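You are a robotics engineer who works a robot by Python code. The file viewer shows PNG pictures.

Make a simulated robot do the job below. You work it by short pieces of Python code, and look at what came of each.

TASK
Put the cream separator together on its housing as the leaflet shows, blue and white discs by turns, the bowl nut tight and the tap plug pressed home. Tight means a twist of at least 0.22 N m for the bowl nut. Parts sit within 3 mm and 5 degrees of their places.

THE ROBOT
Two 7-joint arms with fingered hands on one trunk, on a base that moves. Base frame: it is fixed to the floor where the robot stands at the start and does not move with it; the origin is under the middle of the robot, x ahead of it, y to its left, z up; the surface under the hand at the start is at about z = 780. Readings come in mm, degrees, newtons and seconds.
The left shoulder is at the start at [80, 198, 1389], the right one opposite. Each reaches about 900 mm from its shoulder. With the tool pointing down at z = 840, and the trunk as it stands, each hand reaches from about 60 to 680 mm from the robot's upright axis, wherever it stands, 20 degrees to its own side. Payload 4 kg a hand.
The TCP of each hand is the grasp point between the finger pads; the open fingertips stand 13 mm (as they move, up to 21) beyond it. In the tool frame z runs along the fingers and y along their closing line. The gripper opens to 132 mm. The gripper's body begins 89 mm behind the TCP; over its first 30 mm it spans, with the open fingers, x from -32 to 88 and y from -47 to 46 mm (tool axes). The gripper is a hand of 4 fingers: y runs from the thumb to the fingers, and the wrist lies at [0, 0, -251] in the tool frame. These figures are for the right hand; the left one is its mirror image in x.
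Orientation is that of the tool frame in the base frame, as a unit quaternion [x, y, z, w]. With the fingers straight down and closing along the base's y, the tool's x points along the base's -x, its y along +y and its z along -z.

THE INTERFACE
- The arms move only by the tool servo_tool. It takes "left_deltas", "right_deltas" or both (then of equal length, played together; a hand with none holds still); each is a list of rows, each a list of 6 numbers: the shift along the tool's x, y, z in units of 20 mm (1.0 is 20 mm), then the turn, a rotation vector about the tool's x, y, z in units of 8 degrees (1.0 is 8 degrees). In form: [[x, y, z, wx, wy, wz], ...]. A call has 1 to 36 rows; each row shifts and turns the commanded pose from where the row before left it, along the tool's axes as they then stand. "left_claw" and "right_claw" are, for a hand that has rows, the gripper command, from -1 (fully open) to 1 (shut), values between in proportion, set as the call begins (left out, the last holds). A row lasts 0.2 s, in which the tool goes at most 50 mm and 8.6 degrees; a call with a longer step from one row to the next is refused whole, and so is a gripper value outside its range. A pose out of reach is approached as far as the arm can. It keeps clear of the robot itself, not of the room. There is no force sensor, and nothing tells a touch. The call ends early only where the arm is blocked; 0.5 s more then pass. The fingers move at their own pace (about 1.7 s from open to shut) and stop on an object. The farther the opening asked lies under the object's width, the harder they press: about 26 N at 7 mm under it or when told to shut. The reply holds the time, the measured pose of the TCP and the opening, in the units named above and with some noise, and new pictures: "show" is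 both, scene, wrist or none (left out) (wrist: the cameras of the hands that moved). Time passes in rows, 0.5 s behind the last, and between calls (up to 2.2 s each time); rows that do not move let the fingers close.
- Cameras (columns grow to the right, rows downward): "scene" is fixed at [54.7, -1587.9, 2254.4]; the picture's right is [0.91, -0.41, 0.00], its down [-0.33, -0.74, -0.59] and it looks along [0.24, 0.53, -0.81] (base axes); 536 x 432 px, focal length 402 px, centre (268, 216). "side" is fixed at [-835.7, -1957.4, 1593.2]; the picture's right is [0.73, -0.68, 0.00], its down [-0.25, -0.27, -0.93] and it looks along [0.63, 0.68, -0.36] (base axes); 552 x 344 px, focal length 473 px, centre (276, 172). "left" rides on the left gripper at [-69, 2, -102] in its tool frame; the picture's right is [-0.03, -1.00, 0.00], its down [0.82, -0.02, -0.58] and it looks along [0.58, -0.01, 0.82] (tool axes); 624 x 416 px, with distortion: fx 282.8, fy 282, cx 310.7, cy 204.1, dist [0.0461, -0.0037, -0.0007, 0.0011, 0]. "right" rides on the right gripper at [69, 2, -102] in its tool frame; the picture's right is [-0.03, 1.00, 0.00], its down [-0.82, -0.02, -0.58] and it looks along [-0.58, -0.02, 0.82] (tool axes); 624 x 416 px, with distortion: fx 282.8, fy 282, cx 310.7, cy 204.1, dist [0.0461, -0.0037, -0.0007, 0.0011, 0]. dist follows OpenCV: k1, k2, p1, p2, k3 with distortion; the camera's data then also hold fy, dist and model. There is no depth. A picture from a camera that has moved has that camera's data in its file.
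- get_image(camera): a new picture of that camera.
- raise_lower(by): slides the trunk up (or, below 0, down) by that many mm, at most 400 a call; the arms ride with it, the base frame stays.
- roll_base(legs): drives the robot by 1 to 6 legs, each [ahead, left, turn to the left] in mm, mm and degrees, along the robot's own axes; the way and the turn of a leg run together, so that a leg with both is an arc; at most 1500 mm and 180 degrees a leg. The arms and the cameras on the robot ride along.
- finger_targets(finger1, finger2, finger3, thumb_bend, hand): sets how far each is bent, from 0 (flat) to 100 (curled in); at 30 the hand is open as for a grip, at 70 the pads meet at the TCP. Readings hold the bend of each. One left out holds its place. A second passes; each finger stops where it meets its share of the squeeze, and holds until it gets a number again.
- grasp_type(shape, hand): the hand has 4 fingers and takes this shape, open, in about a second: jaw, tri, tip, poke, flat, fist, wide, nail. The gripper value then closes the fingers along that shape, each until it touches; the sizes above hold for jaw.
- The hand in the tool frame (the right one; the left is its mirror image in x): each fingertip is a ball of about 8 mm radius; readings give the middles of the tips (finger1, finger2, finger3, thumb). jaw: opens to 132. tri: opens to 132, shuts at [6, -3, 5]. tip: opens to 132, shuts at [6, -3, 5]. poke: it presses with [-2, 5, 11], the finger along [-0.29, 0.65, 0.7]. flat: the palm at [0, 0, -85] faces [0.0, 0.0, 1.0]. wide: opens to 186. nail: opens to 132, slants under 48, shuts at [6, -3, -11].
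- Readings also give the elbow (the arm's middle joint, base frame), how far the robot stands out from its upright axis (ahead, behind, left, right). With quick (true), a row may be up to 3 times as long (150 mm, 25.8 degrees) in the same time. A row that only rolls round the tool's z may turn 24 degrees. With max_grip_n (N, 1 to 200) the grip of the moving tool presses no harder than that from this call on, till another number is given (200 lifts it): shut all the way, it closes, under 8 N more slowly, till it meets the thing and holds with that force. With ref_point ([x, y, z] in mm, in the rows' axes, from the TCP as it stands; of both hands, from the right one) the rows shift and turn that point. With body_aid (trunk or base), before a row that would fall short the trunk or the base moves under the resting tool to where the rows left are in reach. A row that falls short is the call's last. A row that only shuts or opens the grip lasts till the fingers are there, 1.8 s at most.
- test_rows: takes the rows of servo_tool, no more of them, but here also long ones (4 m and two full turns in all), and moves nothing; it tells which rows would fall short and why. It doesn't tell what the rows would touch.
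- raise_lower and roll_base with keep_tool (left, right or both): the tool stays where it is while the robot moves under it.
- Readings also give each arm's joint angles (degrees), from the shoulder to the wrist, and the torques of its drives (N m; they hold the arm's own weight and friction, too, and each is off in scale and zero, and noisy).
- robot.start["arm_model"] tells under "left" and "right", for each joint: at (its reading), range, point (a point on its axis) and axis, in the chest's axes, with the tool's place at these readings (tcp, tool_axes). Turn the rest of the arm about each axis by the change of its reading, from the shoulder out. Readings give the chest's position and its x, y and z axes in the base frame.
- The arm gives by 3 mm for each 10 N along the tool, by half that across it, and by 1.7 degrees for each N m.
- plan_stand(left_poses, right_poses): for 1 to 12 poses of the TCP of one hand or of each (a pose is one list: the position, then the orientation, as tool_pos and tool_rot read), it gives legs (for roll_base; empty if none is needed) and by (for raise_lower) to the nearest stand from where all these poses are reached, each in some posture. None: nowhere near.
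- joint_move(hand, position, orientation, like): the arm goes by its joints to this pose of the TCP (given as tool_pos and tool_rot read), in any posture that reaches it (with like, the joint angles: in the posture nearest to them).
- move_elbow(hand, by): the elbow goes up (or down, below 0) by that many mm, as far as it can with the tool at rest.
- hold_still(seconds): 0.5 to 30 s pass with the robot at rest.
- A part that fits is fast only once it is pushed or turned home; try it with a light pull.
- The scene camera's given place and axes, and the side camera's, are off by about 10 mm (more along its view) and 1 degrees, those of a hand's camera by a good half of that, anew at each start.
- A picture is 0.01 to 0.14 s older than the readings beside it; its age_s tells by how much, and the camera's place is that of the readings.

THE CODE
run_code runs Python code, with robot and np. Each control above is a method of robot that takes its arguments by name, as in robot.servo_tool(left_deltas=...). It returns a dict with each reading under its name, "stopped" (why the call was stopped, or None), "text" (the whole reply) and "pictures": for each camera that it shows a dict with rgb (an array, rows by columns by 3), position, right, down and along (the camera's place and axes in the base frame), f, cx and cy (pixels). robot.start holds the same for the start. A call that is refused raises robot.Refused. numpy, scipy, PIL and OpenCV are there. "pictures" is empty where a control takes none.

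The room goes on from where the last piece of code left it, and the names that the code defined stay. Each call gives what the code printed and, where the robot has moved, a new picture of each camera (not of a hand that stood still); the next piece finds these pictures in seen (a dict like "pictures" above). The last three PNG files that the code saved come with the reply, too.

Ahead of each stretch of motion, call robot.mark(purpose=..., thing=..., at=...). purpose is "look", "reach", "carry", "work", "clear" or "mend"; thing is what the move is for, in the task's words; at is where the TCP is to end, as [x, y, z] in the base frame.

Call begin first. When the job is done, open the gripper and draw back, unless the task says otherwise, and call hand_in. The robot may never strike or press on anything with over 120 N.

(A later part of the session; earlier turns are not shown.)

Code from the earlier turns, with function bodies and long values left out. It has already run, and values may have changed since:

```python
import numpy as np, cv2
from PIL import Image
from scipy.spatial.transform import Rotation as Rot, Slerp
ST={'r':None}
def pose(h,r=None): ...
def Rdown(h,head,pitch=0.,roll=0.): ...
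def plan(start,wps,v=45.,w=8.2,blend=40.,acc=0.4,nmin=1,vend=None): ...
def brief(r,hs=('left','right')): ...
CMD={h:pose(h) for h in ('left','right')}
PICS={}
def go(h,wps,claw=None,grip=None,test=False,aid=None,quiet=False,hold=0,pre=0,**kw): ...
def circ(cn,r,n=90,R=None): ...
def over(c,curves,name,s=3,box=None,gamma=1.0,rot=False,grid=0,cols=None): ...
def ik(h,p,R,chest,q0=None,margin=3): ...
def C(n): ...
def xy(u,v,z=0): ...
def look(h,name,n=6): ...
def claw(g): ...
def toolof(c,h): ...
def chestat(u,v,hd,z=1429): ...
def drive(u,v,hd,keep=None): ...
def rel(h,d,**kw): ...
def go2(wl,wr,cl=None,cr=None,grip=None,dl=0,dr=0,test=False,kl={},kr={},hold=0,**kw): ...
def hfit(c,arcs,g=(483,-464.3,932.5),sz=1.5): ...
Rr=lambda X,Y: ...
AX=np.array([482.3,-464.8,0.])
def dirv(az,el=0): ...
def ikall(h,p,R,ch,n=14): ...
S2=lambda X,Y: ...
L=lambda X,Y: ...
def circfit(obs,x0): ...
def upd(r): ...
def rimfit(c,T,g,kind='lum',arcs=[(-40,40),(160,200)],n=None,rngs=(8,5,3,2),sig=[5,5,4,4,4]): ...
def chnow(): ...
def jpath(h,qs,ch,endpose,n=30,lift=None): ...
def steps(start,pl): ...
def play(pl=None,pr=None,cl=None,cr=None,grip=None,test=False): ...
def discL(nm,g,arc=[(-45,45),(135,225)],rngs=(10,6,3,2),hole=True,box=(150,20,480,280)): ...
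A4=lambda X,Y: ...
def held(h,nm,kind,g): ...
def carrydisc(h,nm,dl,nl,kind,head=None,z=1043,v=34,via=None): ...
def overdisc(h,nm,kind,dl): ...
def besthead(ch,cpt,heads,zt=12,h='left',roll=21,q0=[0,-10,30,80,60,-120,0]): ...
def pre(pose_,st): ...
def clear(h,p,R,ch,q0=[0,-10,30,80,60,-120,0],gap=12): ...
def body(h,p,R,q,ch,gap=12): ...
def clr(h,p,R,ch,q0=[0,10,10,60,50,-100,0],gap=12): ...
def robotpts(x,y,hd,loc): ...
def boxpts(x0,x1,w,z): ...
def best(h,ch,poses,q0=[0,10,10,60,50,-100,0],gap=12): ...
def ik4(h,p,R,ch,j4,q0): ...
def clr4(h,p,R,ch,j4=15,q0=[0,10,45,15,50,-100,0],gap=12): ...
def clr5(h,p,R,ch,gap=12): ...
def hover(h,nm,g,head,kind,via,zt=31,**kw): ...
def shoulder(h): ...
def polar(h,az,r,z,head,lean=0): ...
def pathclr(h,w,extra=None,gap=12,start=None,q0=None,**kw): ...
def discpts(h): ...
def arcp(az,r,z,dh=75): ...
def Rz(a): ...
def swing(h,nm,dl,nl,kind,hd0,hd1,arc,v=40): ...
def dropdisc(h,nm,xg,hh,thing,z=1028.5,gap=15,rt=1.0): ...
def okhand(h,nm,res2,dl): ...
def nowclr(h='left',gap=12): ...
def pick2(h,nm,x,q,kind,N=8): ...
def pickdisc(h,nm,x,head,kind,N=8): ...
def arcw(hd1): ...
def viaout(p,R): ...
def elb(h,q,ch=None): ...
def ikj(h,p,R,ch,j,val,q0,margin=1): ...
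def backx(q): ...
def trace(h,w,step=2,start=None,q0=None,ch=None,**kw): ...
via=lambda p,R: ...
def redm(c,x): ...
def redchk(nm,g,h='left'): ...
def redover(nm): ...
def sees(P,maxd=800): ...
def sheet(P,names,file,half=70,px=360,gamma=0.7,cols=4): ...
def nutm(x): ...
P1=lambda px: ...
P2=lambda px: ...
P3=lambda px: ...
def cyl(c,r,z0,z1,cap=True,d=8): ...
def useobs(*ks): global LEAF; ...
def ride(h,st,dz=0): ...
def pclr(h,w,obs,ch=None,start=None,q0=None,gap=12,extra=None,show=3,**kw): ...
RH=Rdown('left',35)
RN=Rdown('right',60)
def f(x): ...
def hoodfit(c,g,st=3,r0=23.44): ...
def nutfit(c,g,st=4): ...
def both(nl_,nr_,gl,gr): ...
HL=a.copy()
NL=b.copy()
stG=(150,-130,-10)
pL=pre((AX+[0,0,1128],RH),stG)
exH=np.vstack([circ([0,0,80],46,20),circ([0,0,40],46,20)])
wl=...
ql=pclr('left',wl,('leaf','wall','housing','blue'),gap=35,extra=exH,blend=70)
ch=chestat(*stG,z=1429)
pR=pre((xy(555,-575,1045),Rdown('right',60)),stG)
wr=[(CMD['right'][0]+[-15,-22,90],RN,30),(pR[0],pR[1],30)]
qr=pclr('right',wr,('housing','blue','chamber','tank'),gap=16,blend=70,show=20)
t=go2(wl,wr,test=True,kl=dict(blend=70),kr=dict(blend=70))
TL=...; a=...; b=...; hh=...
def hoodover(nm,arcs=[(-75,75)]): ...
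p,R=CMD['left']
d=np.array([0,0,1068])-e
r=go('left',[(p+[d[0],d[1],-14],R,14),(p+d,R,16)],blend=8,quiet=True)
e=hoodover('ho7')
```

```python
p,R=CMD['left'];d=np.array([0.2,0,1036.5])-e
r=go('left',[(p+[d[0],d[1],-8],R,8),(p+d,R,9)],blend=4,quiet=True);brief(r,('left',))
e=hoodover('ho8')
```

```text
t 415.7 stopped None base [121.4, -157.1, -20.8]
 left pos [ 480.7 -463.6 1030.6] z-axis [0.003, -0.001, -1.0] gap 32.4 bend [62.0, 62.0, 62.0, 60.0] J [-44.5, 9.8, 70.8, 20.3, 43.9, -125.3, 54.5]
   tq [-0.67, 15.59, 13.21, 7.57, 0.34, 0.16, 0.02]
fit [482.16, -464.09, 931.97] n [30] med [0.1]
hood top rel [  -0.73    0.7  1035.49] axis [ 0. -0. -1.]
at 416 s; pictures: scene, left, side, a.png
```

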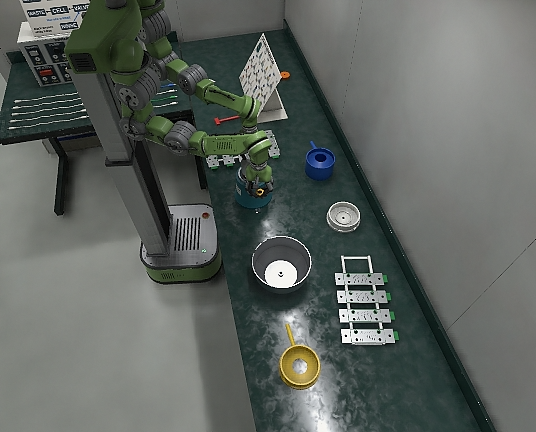

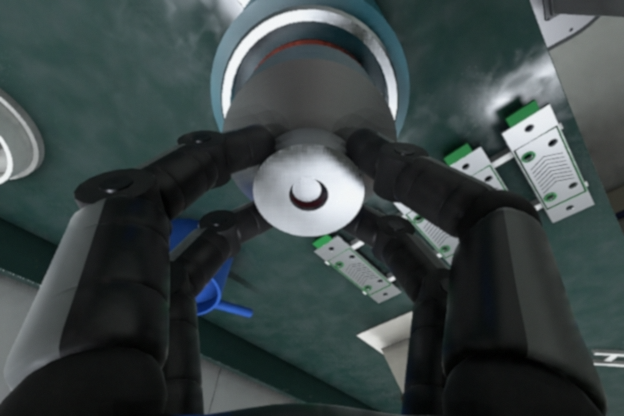

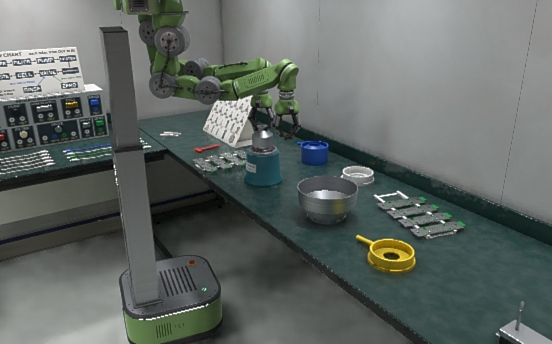

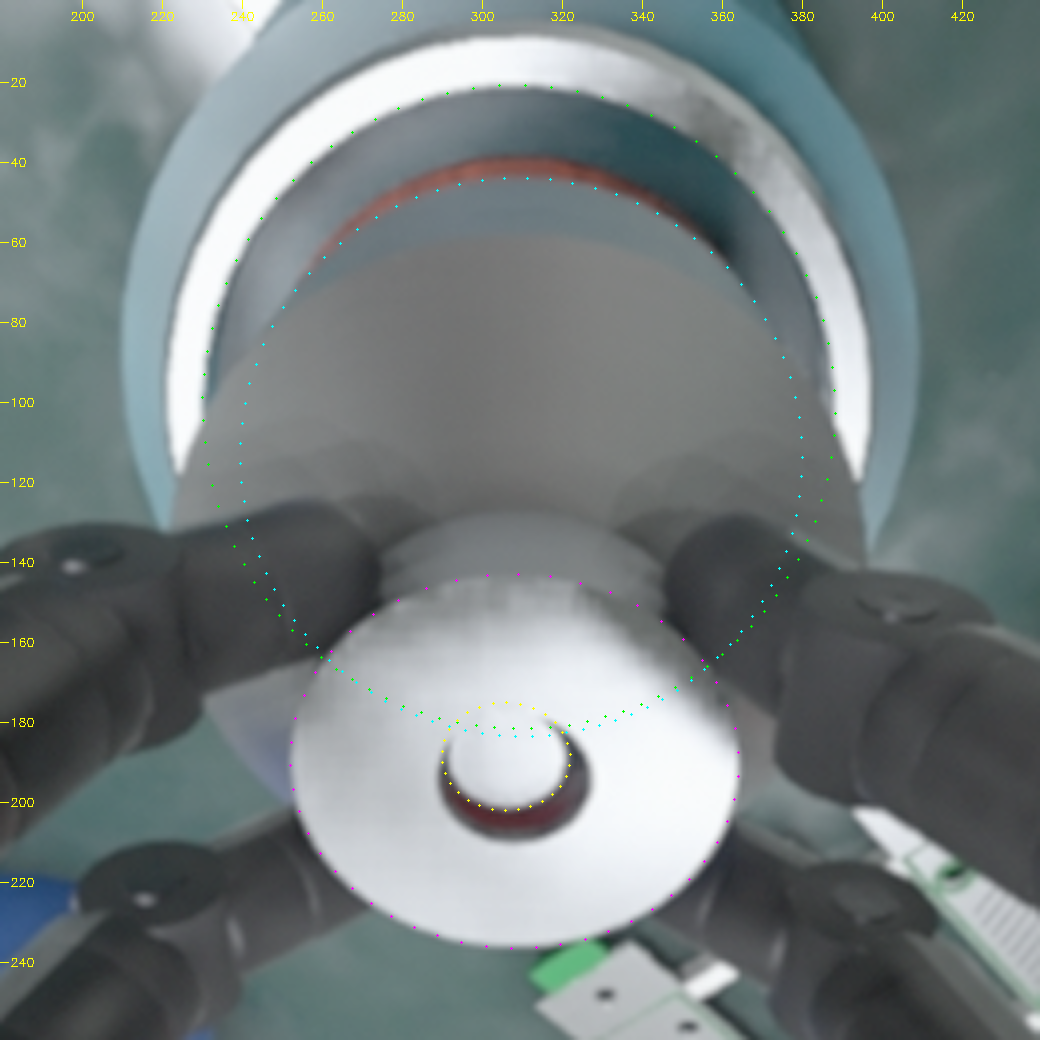

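```python
p,R=CMD['left'];d=np.array([0,0,1018.8])-e
r=go('left',[(p+[d[0],d[1],-2.5],R,2.5),(p+d,R,4)],blend=1,quiet=True);brief(r,('left',));print(r['left_fingertips'])
e=hoodover('ho9');c=C('ho9');T=toolof(PICS['ho9'],'left');x1=hoodfit(c,T[0]+T[1].apply(HL));print(T[1].inv().apply(x1[:3]-T[0]))
```

```text
t 417.2 stopped None base [121.4, -157.0, -20.8]
 left pos [ 481.8 -464.4 1015.4] z-axis [0.004, -0.001, -1.0] gap 32.4 bend [62.0, 62.0, 62.0, 60.0] J [-44.4, 10.2, 68.1, 20.8, 42.3, -122.7, 52.8]
   tq [-0.59, 15.45, 13.57, 7.81, 0.17, 0.28, -0.01]
[[-18.3, 22.2, 4.7], [17.8, 21.5, 3.7], [18.2, -22.2, 4.0], [-18.7, -22.4, 3.6]]
fit [481.58, -464.61, 931.73] n [30] med [0.06]
hood top rel [   0.6   -0.3 1020. ] axis [ 0. -0. -1.]
fit [481.8, -465.21, 1019.36, 0.4, -0.63] n [31, 36, 4] med [0.22, 0.35, 0.65]
[ 0.07  0.51 -3.76]
at 417 s; pictures: scene, left, side, a.png
```

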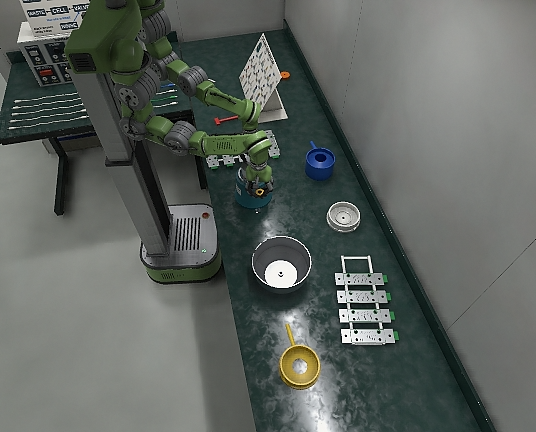

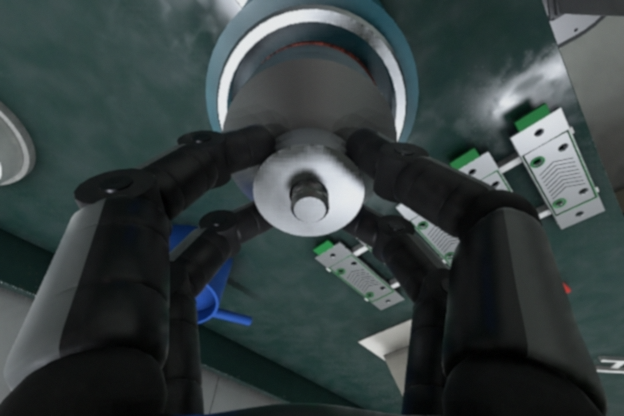

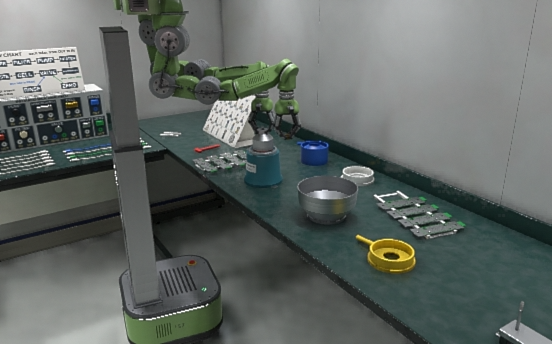

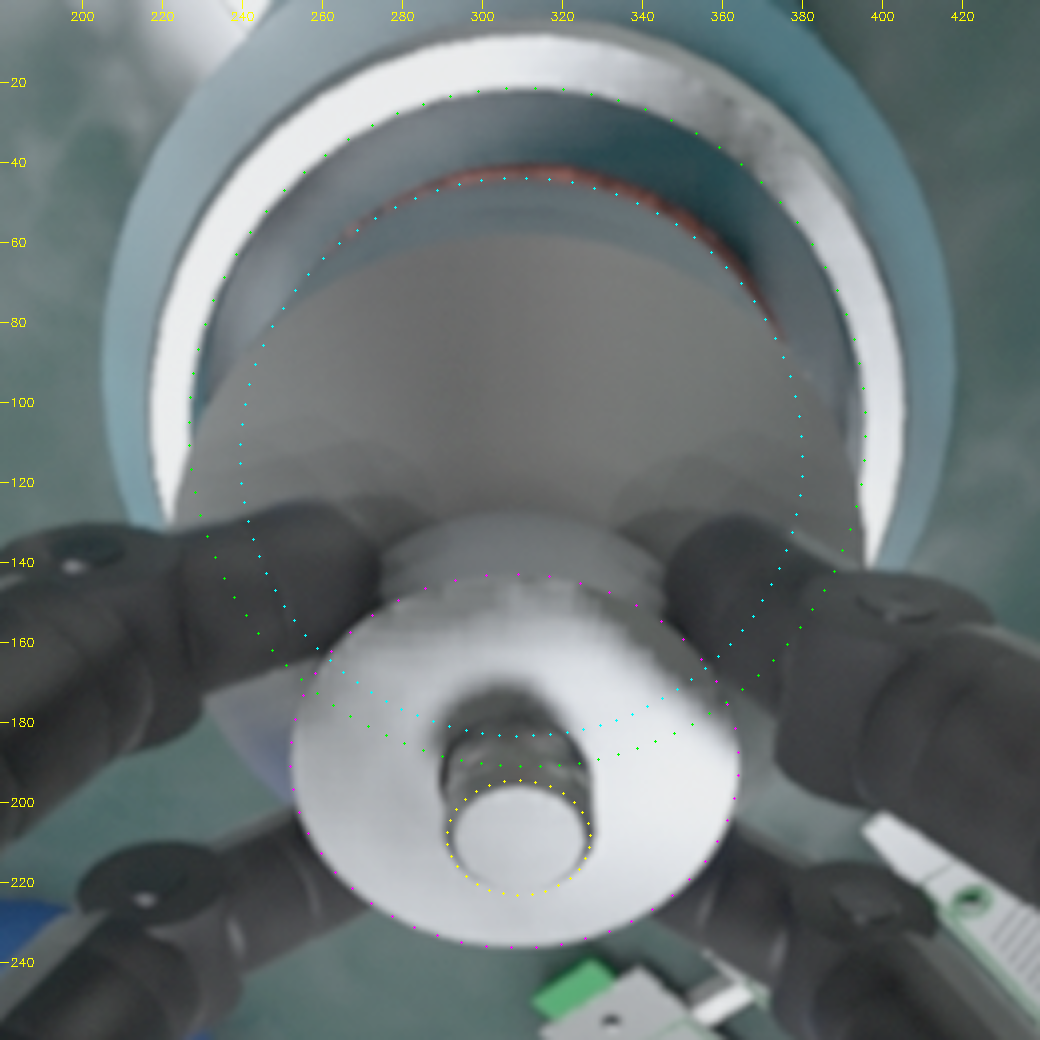

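```python
r=rel('left',[-0.3,0.2,-3.2],v=2,quiet=True);brief(r,('left',));print(r['left_fingertips'])
e=hoodover('ho10')
```

```text
t 418.5 stopped None base [121.4, -157.0, -20.8]
 left pos [ 482.1 -465.8 1014.3] z-axis [0.006, 0.002, -1.0] gap 32.0 bend [62.0, 62.0, 62.0, 60.0] J [-44.4, 10.6, 67.6, 20.7, 42.1, -122.4, 52.6]
   tq [-0.33, 13.92, 11.07, 6.0, 0.17, 0.45, 0.04]
[[-18.3, 22.2, 4.7], [17.8, 21.5, 3.7], [18.2, -22.2, 4.0], [-18.7, -22.4, 3.6]]
fit [482.26, -465.51, 931.46] n [30] med [0.05]
hood top rel [   0.67   -0.29 1018.75] axis [ 0. -0. -1.]
at 418 s; pictures: scene, side, a.png
```

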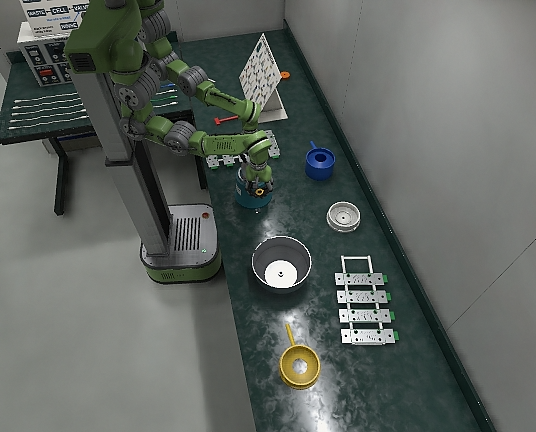

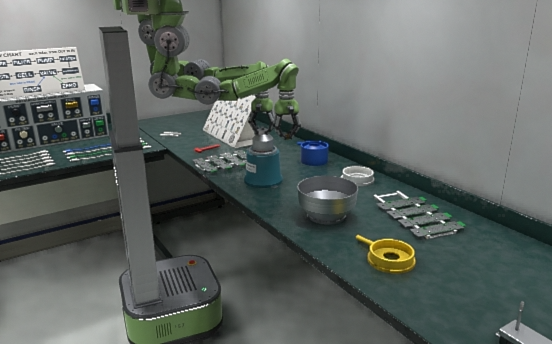

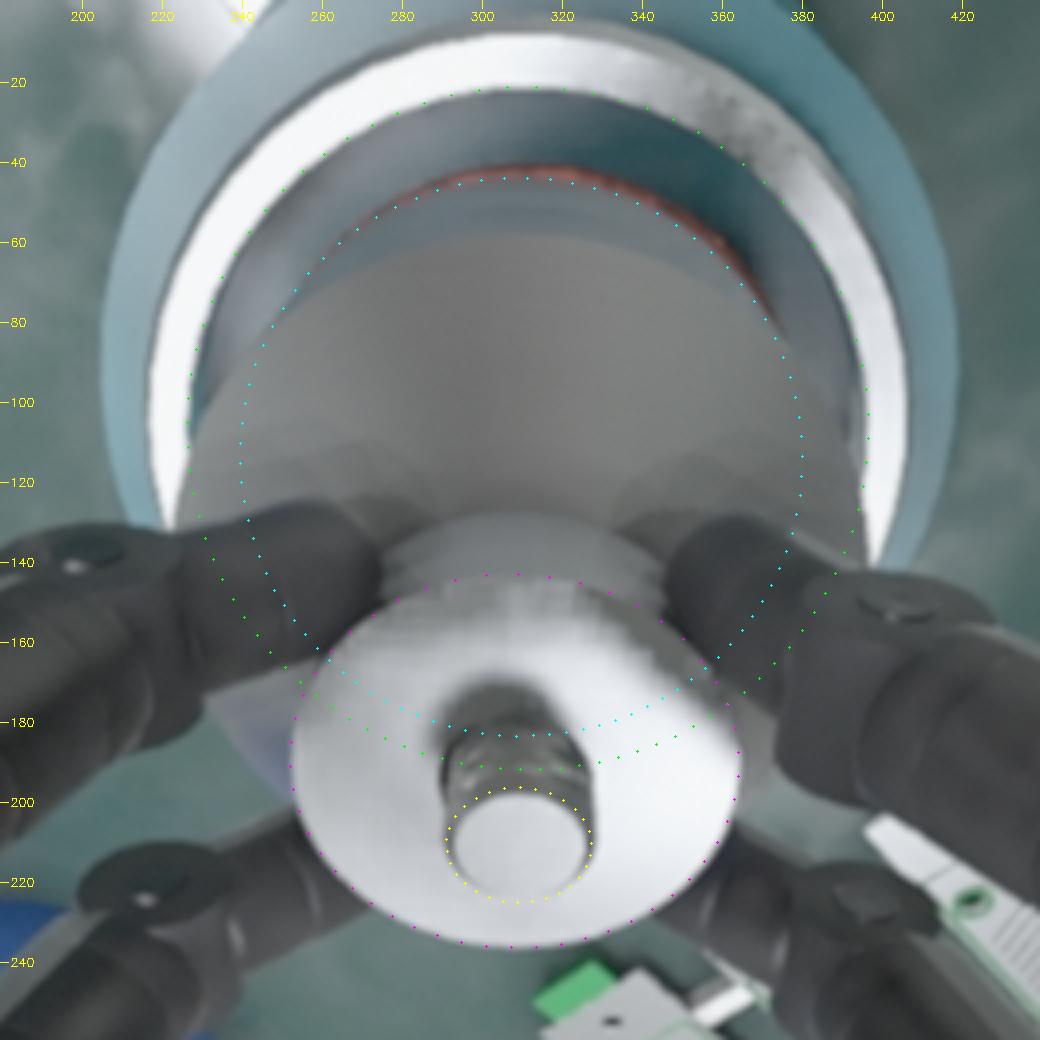

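```python
AXm=np.array([482.2,-465.2,0.])
RL2=Rdown('left',-62,28);pL2=AXm+200*dirv(118)+[0,0,1035]
wl=[(CMD['left'][0]+[0,0,3],CMD['left'][1],3),(CMD['left'][0]+[0,0,50],CMD['left'][1],18),(AXm+90*dirv(118)+[0,0,1065],Rdown('left',-5,12),35),(pL2,RL2,35)]
RN2=Rdown('right',115);pR2=AXm+[0,0,1058]-RN2.apply([NL[0],NL[1],0])
wr=[(np.array([460,-560,1066.]),Rdown('right',90),30),(pR2,RN2,22)]
ql=pclr('left',wl,('housing','leaf'),gap=60,blend=25)
qr=pclr('right',wr,('housing',),gap=16,blend=40,extra=circ([0,0,12],16,12))
def armsclr(wl,wr,dl=0,dr=0,kl={},kr={},gl=60,gr=20):
    a=[CMD['left']]*dl+plan(CMD['left'],wl,**kl);b=[CMD['right']]*dr+plan(CMD['right'],wr,**kr);n=max(len(a),len(b));a+=[a[-1]]*(n-len(a));b+=[b[-1]]*(n-len(b))
    ql,qr=ST['r']['left_joint angles'],ST['r']['right_joint angles'];ch=chnow();o=[]
    for A,B in zip(a,b):
        ql=ik('left',*A,ch,ql)[0];qr=ik('right',*B,ch,qr)[0];S1=body('left',*A,ql,ch,gl);S2_=body('right',*B,qr,ch,gr)
        o.append((np.linalg.norm(S1[:,None,:3]-S2_[None,:,:3],axis=2)-S1[:,3][:,None]-S2_[:,3][None]).min())
    return np.round(o)
print(armsclr(wl,wr,0,7,dict(blend=25),dict(blend=40)))
print(go2(wl,wr,dr=7,test=True,kl=dict(blend=25),kr=dict(blend=40)))
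```

```text
0 [ 480. -465. 1018.] [ -44.   11.   68.   21.   43. -123.   53.] clr 6(9)  
3 [ 475. -455. 1061.] [ -45.    7.   73.   26.   48. -134.   55.] clr 26(9)  
6 [ 452. -409. 1064.] [ -49.  -13.   87.   35.   42. -136.   35.] clr 26(9)  
9 [ 430. -366. 1059.] [ -52.  -31.   82.   66.   39. -136.   13.] clr 55(9)  
12 [ 408. -326. 1047.] [ -53.  -40.   63.   99.   35. -128.  -14.] clr 98(9)  
15 [ 390. -292. 1036.] [ -50.  -45.   46.  120.   34. -115.  -43.] clr 136(9)  
16 [ 388. -289. 1035.] [ -49.  -46.   45.  121.   34. -113.  -46.] clr 140(9)  
left rows 17 min clr 6 at 0
0 [ 431. -660. 1050.] [  23.  -17.   85.   42.   56. -142. -140.] clr 139(9) back -46 
3 [ 453. -585. 1062.] [  12.  -25.   89.   49.   61. -149. -145.] clr 80(9) back -64 
6 [ 471. -514. 1062.] [   2.  -29.   88.   56.   65. -154. -149.] clr 25(9)  
9 [ 482. -466. 1058.] [  -6.  -29.   84.   60.   68. -157. -152.] clr 17(10)  
right rows 10 min clr 15 at 8
[ 94.  92.  82.  70.  66.  70.  80.  84.  81.  78.  77.  79.  84.  92.  99. 100. 101.]
17 every row is in reach
left fingertips at the last pose, as now bent (base frame): [[364.0, -286.0, 1022.0], [379.0, -314.0, 1038.0], [417.0, -294.0, 1038.0], [402.0, -266.0, 1021.0]]
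right fingertips at the last pose, as now bent (base frame): [[480.0, -487.0, 1053.0], [464.0, -455.0, 1053.0], [487.0, -445.0, 1053.0], [501.0, -479.0, 1054.0]]
True
at 418 s; pictures: scene, side
```

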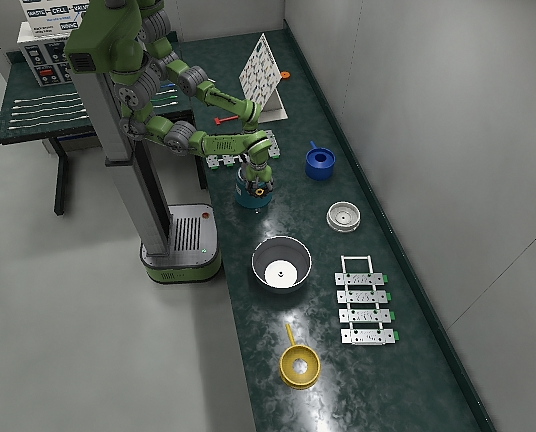

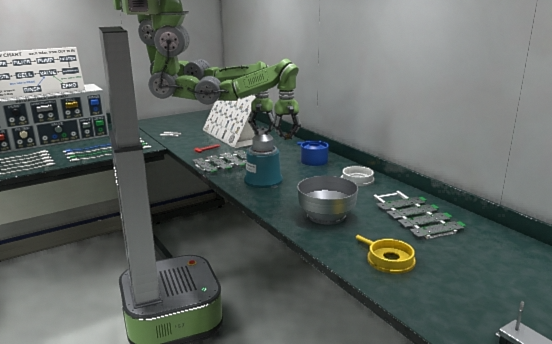

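```python
RL2=Rdown('left',-95,28);pL2=AXm+205*dirv(85)+[0,0,1035]
wl=[(CMD['left'][0]+[0,0,52],CMD['left'][1],18),(AXm+90*dirv(85)+[0,0,1066],Rdown('left',-15,12),35),(pL2,RL2,35)]
wr=[(np.array([485,-575,1064.]),Rdown('right',90),30),(pR2,RN2,22)]
ql=pclr('left',wl,('housing','leaf'),gap=70,blend=25,show=6)
qr=pclr('right',wr,('housing',),gap=16,blend=40,extra=circ([0,0,12],16,12),show=2)
print(armsclr(wl,wr,2,10,dict(blend=25),dict(blend=40)))
if go2(wl,wr,dl=2,dr=10,test=True,kl=dict(blend=25),kr=dict(blend=40)):
    robot.mark(purpose='carry',thing='bowl nut',at=[482.,-465.,1042.])
    r=go2(wl,wr,cl=claw(80),dl=2,dr=10,kl=dict(blend=25),kr=dict(blend=40))
    cL=look('left','nL1',4);cR=look('right','nu6',3)
```

```text
0 [ 480. -465. 1024.] [ -44.   11.   68.   22.   43. -125.   54.] clr 10(9)  
6 [ 487. -403. 1066.] [ -44.  -11.   82.   40.   44. -136.   24.] clr 23(9)  
12 [ 494. -329. 1053.] [ -34.  -31.   66.   87.   48. -131.  -35.] clr 70(9)  
18 [ 500. -264. 1036.] [ -10.  -30.   49.  103.   76. -136.  -90.] clr 142(9)  
19 [ 500. -261. 1035.] [  -9.  -30.   50.  102.   78. -137.  -92.] clr 146(9)  
left rows 20 min clr 10 at 0
0 [ 433. -661. 1050.] [  23.  -16.   85.   41.   56. -142. -140.] clr 140(9) back -44 
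2 [ 455. -625. 1056.] [  17.  -18.   85.   44.   58. -145. -143.] clr 110(9) back -46 
4 [ 478. -578. 1062.] [  10.  -19.   85.   47.   62. -150. -147.] clr 73(9) back -46 
6 [ 484. -534. 1062.] [   4.  -23.   85.   52.   64. -153. -150.] clr 39(9) back -52 
8 [ 483. -493. 1059.] [  -2.  -27.   85.   57.   66. -155. -151.] clr 15(9)  
10 [ 482. -466. 1058.] [  -6.  -29.   85.   60.   68. -157. -152.] clr 17(10)  
right rows 11 min clr 15 at 8
[ 93.  93.  94.  85.  76.  76.  83.  95. 111. 127. 134. 139. 141. 143. 147. 154. 157. 152. 147. 143. 139. 140.]
22 every row is in reach
left fingertips at the last pose, as now bent (base frame): [[481.0, -245.0, 1022.0], [478.0, -277.0, 1039.0], [522.0, -281.0, 1039.0], [525.0, -249.0, 1022.0]]
right fingertips at the last pose, as now bent (base frame): [[481.0, -487.0, 1053.0], [465.0, -455.0, 1053.0], [487.0, -445.0, 1053.0], [501.0, -479.0, 1054.0]]
rows 22 [array([ 1.93, -0.42, -1.8 ]), array([1.19, 1.57, 0.6 ])]
t 425.3 stopped None base [121.4, -157.1, -20.8]
 left pos [ 502.  -261.4 1033.2] z-axis [-0.043, -0.469, -0.882] gap 79.9 bend [46.0, 46.0, 46.0, 46.0] J [-9.4, -44.2, 71.6, 88.6, 71.1, -127.4, -100.6]
   tq [-0.84, 2.69, 9.53, 6.14, 0.58, 0.6, 0.0]
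 right pos [ 483.  -464.9 1058.6] z-axis [-0.004, -0.002, -1.0] gap 15.2 bend [69.0, 68.0, 68.0, 66.0] J [-5.9, -31.9, 93.9, 52.3, 63.7, -152.3, -156.3]
   tq [-0.79, 7.44, 11.62, 7.07, 0.01, -0.13, -0.08]
at 425 s; pictures: scene, right, left, side
```

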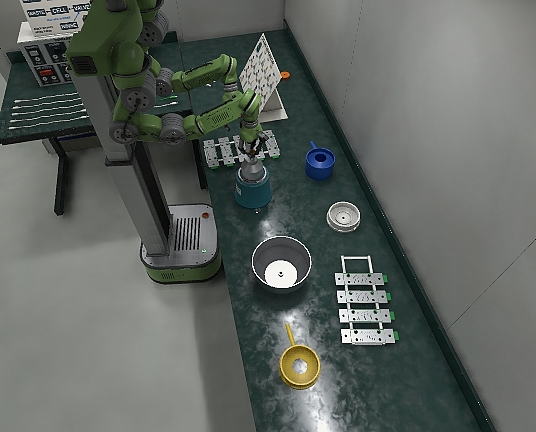

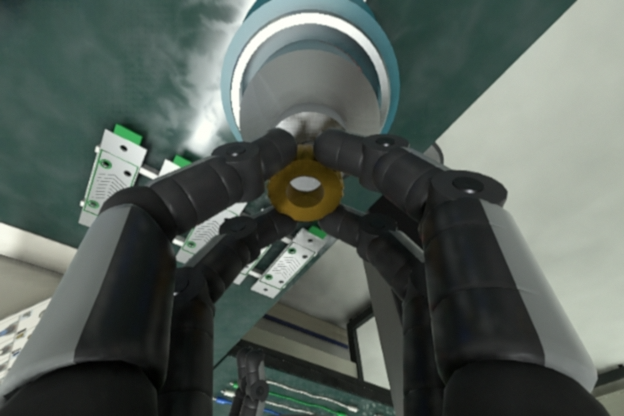

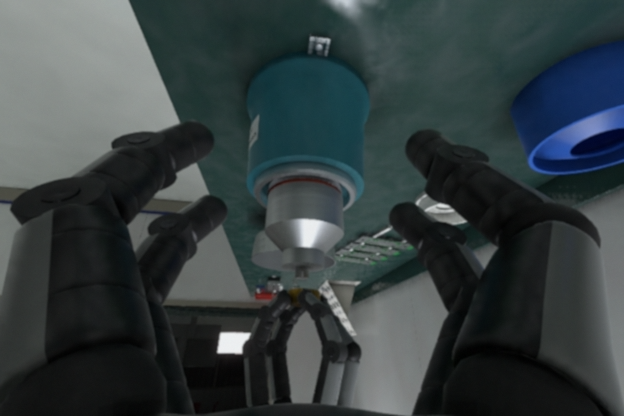

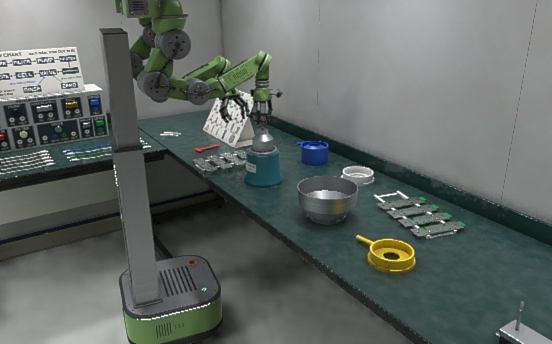

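```python
def nutview(k,arcs=[(-100,100)],fit=True):
    cL=look('left','nL%d'%k,4);cR=look('right','nR%d'%k,3);T=toolof(PICS['nR%d'%k],'right')
    hh=hfit(cR,arcs);cd=T[0]+T[1].apply(NL)
    if fit:
        x=nutfit(cR,cd,2);print('nut in tool',T[1].inv().apply(x[:3]-T[0]))
    e=cd-hh+[0,0,932.4];print('nut top rel',e,'J7',ST['r']['right_joint angles'][6],'tq',ST['r']['right_joint torques'],ST['r']['right_fingertips'])
    i1=over(cR,[circ(hh,55.5),circ(cd,16.3,40),circ(hh+[0,0,98.1],7,30)],None,3.5,(200,10,420,240),0.6,grid=20)
    i2=over(cL,[],None,8,(252,225,352,325),0.6,rot=True,grid=10)
    H=max(i1.shape[0],i2.shape[0]);Image.fromarray(np.hstack([np.pad(i,((0,H-i.shape[0]),(0,4),(0,0))) for i in(i1,i2)])).save('a.png');return e
e=nutview(1)
```

```text
fit [481.37, -464.61, 932.61] n [37] med [0.09]
fit [483.72, -464.19, 1057.36, -1.6, -0.68] n [44, 8, 35] med [0.3, 0.4, 0.14]
nut in tool [-1.38 -1.03  0.05]
nut top rel [   2.4     0.01 1057.66] J7 -156.3 tq [-0.79, 7.44, 11.62, 7.07, 0.01, -0.13, -0.08] [[17.7, 11.0, 4.0], [-17.1, 12.2, 4.6], [-17.5, -13.2, 4.2], [18.3, -11.4, 4.2]]
at 425 s; pictures: a.png
```

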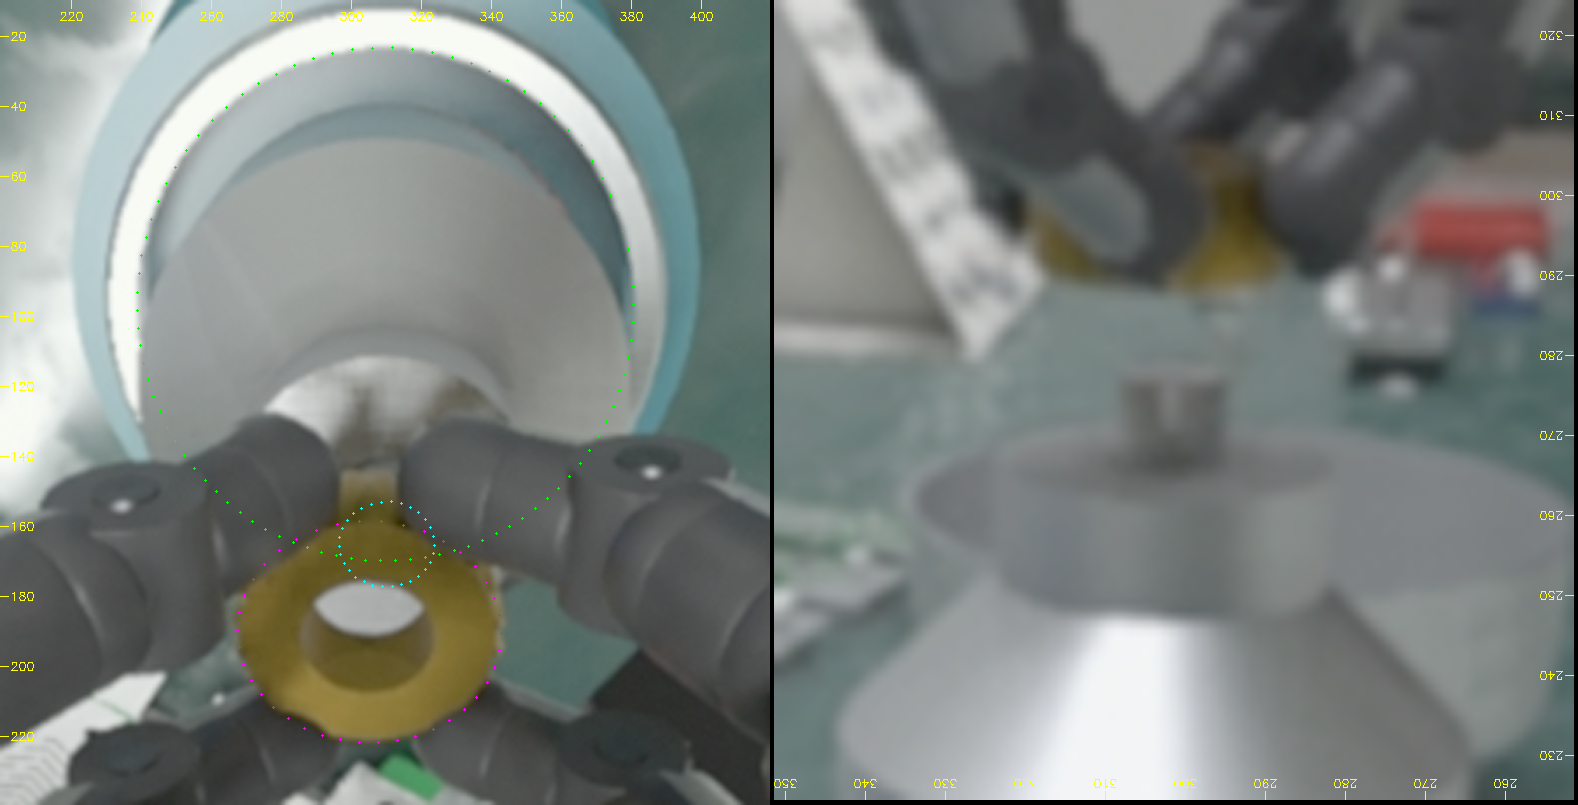

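```python
NL=np.array([-1.25,-1.03,0.0])
p,R=CMD['right'];d=np.array([0,0,1046.0])-e
r=go('right',[(p+d,R,5)],quiet=True);e=nutview(2,fit=False)
```

```text
fit [481.72, -464.85, 931.86] n [35] med [0.07]
nut top rel [  -0.21   -0.45 1045.2 ] J7 -158.0 tq [-0.79, 7.83, 11.0, 6.49, -0.08, -0.1, -0.03] [[17.7, 11.0, 4.0], [-17.1, 12.2, 4.6], [-17.5, -13.2, 4.2], [18.3, -11.4, 4.2]]
at 426 s; pictures: scene, right, side, a.png
```

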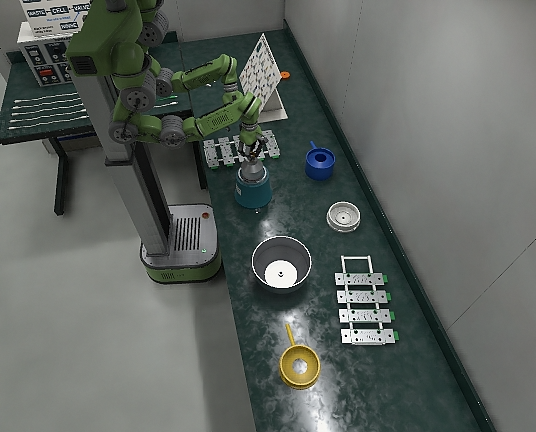

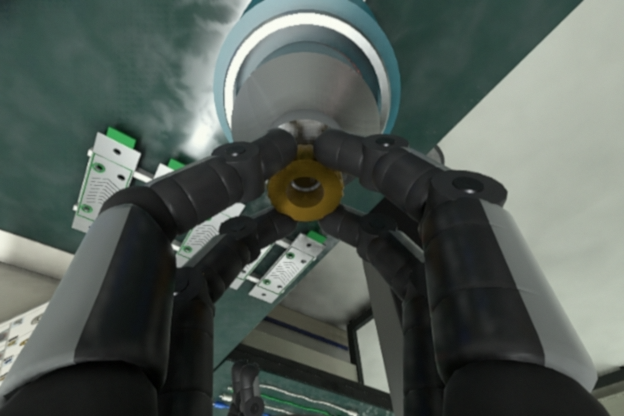

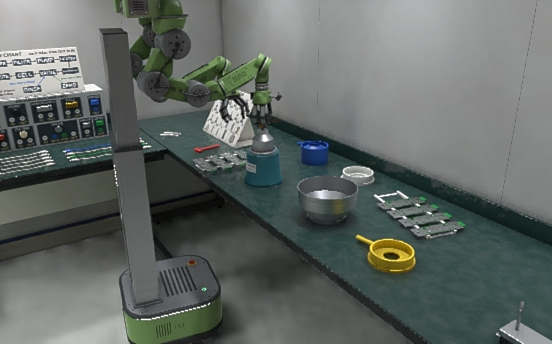

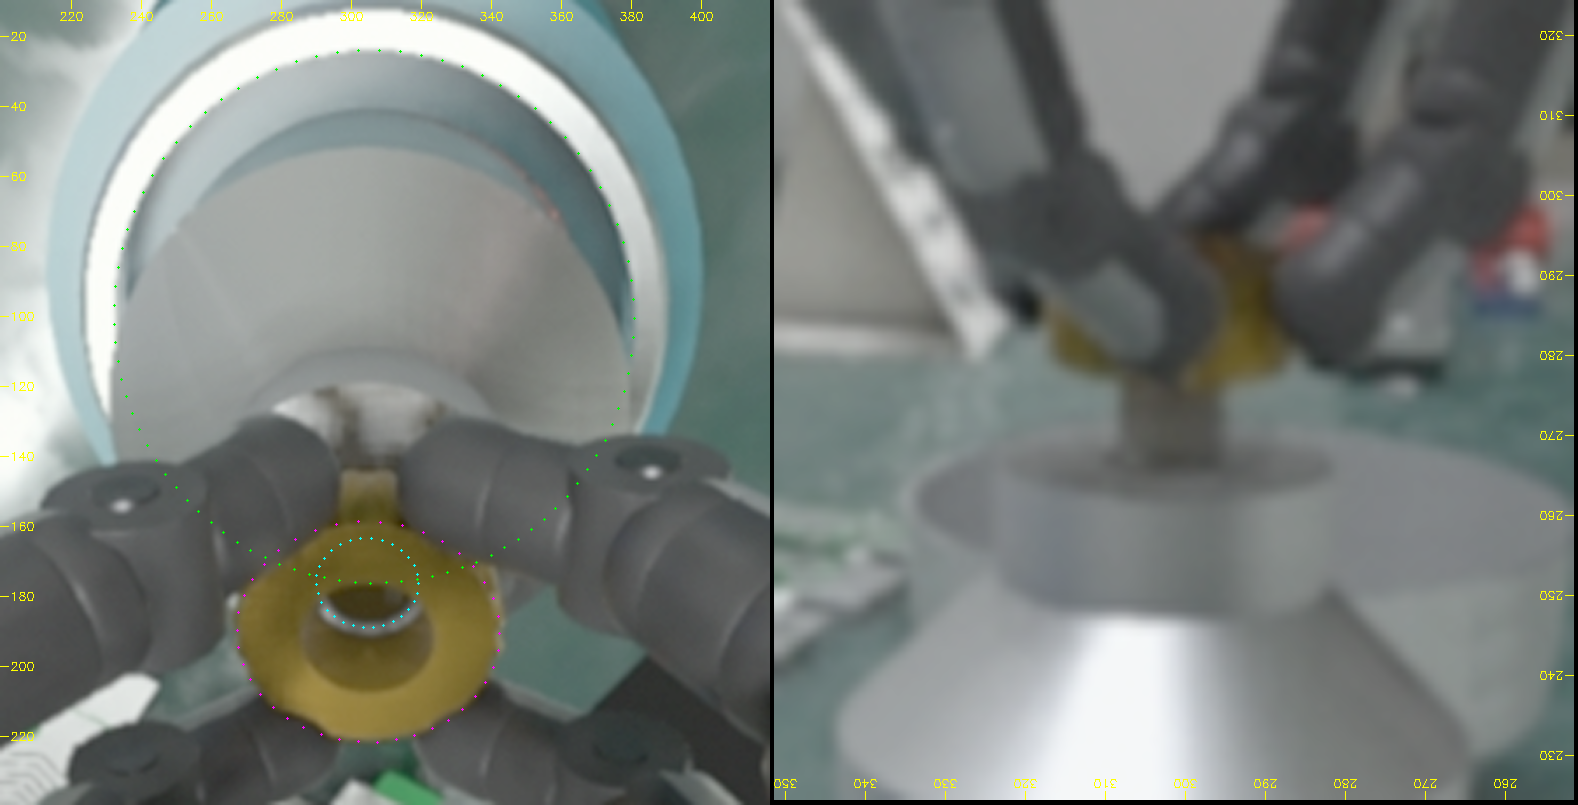

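```python
robot.mark(purpose='work',thing='bowl nut',at=[482.,-465.,1032.])
r=rel('right',[0.2,0.3,-5],v=2,quiet=True);e=nutview(3,fit=True)
```

```text
fit [482.1, -464.36, 932.65] n [35] med [0.08]
fit [482.25, -464.8, 1039.78, -1.27, -0.7] n [44, 7, 50] med [0.34, 0.19, 0.23]
nut in tool [-1.26 -1.02 -0.08]
nut top rel [   0.15   -0.44 1039.45] J7 -158.8 tq [-0.91, 7.22, 11.35, 7.17, -0.18, -0.08, -0.09] [[17.7, 11.0, 4.0], [-17.1, 12.2, 4.6], [-17.5, -13.2, 4.2], [18.3, -11.4, 4.2]]
at 428 s; pictures: scene, right, side, a.png
```

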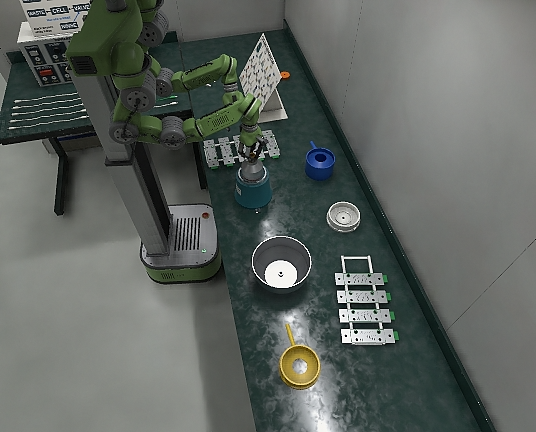

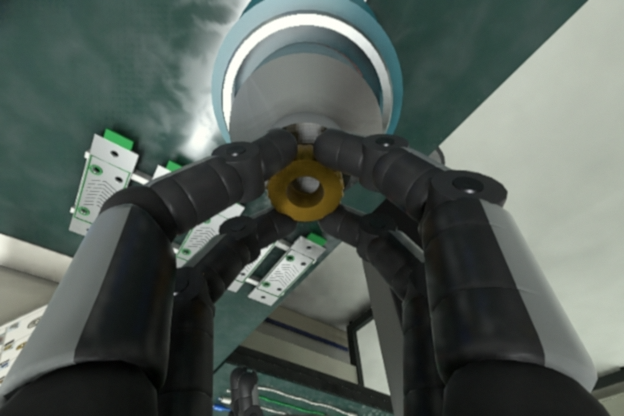

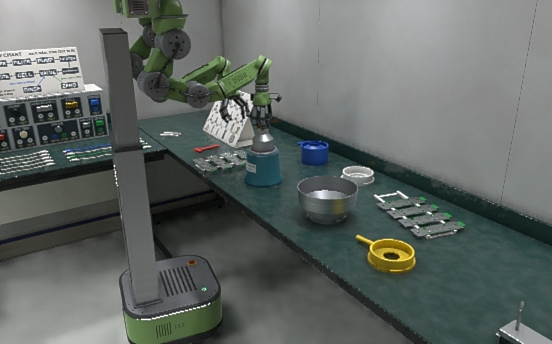

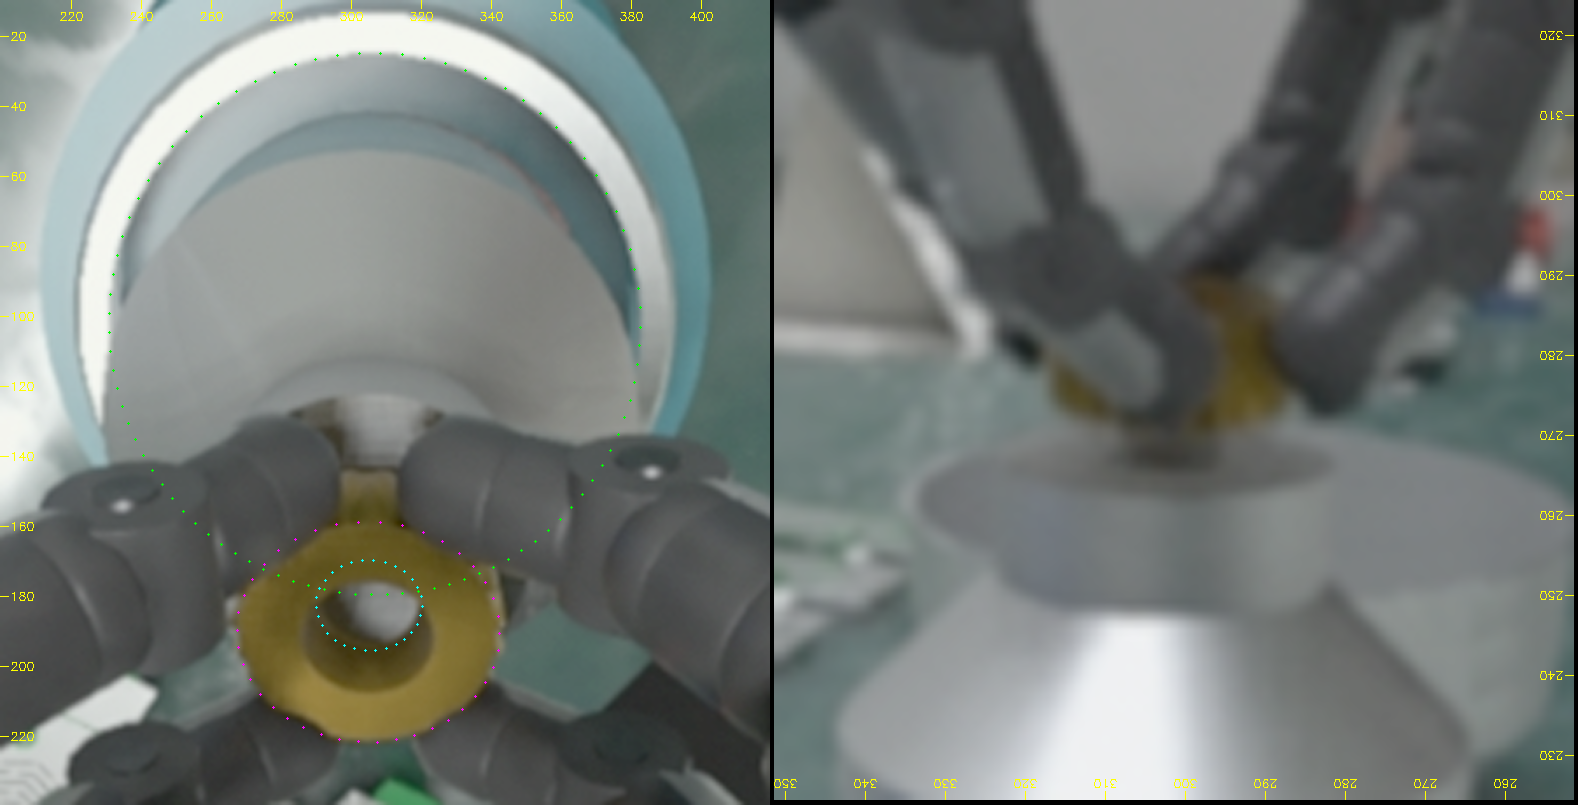

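```python
r=rel('right',[0,0.2,-3],v=1.5,quiet=True);e=nutview(4,fit=True)
```

```text
fit [481.2, -464.88, 931.89] n [35] med [0.07]
fit [481.23, -464.87, 1036.78, -0.19, -0.35] n [44, 6, 44] med [0.25, 0.21, 0.16]
nut in tool [-1.3  -0.93 -0.13]
nut top rel [   0.14    0.   1037.16] J7 -159.1 tq [-0.54, 7.08, 10.84, 6.85, -0.2, -0.11, 0.03] [[17.7, 11.0, 4.0], [-17.1, 12.2, 4.6], [-17.5, -13.2, 4.2], [18.3, -11.4, 4.2]]
at 429 s; pictures: scene, side, a.png
```

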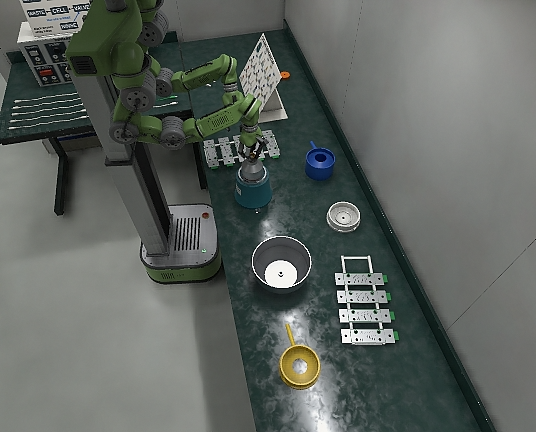

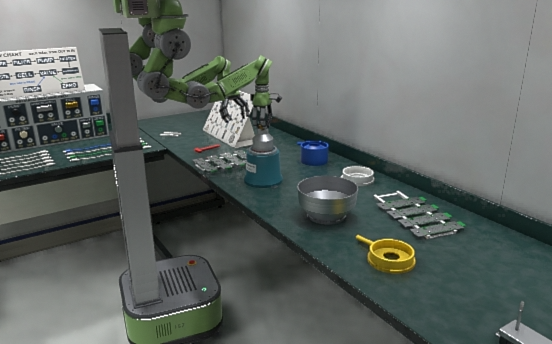

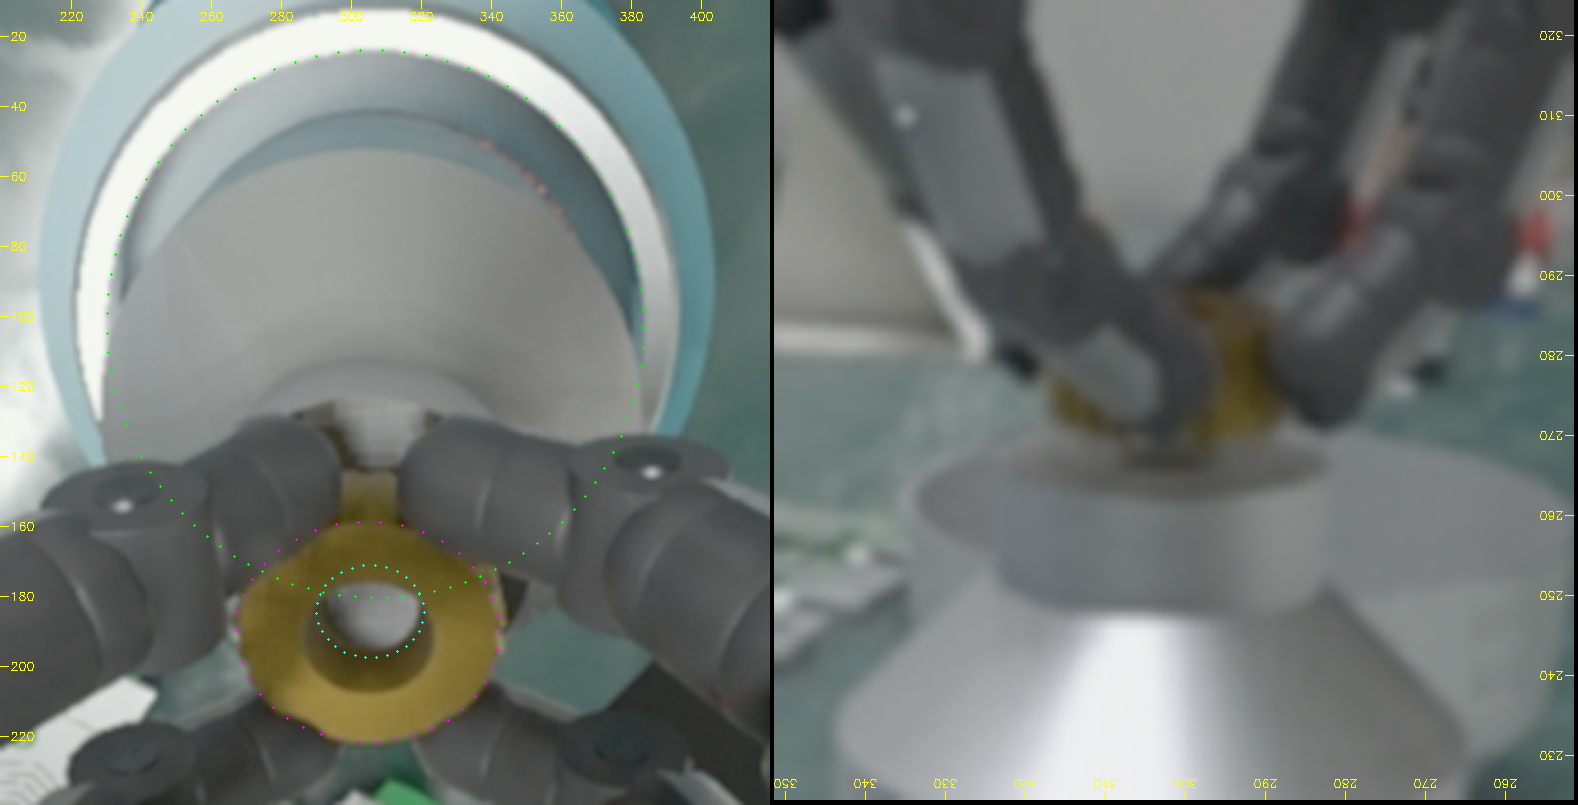

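```python
def screwposes(deg,dz,step=20,off=None,start=None):
    p,R=start or CMD['right'];off=np.array([NL[0],NL[1],0]) if off is None else off;c0=p+R.apply(off);n=int(np.ceil(abs(deg)/step));o=[]
    for i in range(1,n+1):
        R2=R*Rot.from_rotvec([0,0,np.radians(deg*i/n)]);o.append((c0+[0,0,dz*i/n]-R2.apply(off),R2))
    return o
pr=screwposes(90,-2.0,18)
print(play(pr=pr,test=True)[:200])
r=play(pr=pr);e=nutview(5,fit=True)
```

```text
every row is in reach
right fingertips at the last pose, as now bent (base frame): [[459.0, -462.0, 1032.0], [491.0, -446.0, 1032.0], [502.0, -468.0, 1032.0], [467.0, -482.0, 1033.0]]
t 430.5 stopped None base [121.4, -157.1, -20.8]
 left pos [ 502.  -261.2 1033.1] z-axis [-0.043, -0.469, -0.882] gap 79.9 bend [46.0, 46.0, 46.0, 46.0] J [-9.4, -44.2, 71.6, 88.5, 71.1, -127.3, -100.6]
   tq [-0.51, 2.13, 9.81, 6.55, 0.63, 0.54, 0.06]
 right pos [ 480.7 -464.1 1038.8] z-axis [0.002, 0.002, -1.0] gap 15.3 bend [69.0, 68.0, 68.0, 66.0] J [-5.8, -35.6, 96.5, 48.8, 55.2, -141.4, -74.9]
   tq [0.0, 5.51, 8.81, 5.69, -0.17, -0.43, -0.03]
[array([ 1.93, -0.22, -1.9 ]), array([ 2.25, -0.09,  2.46])]
fit [480.29, -465.54, 931.87] n [37] med [0.08]
fit [480.32, -465.57, 1036.76, 0.03, 0.84] n [44, 8, 52] med [0.12, 0.75, 0.17]
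nut in tool [-1.07 -0.92 -0.64]
nut top rel [   0.23   -0.05 1036.66] J7 -74.9 tq [0.0, 5.51, 8.81, 5.69, -0.17, -0.43, -0.03] [[17.7, 10.5, 2.4], [-17.1, 12.2, 4.6], [-18.4, -12.7, 3.7], [18.3, -11.4, 4.2]]
at 430 s; pictures: scene, right, side, a.png
```

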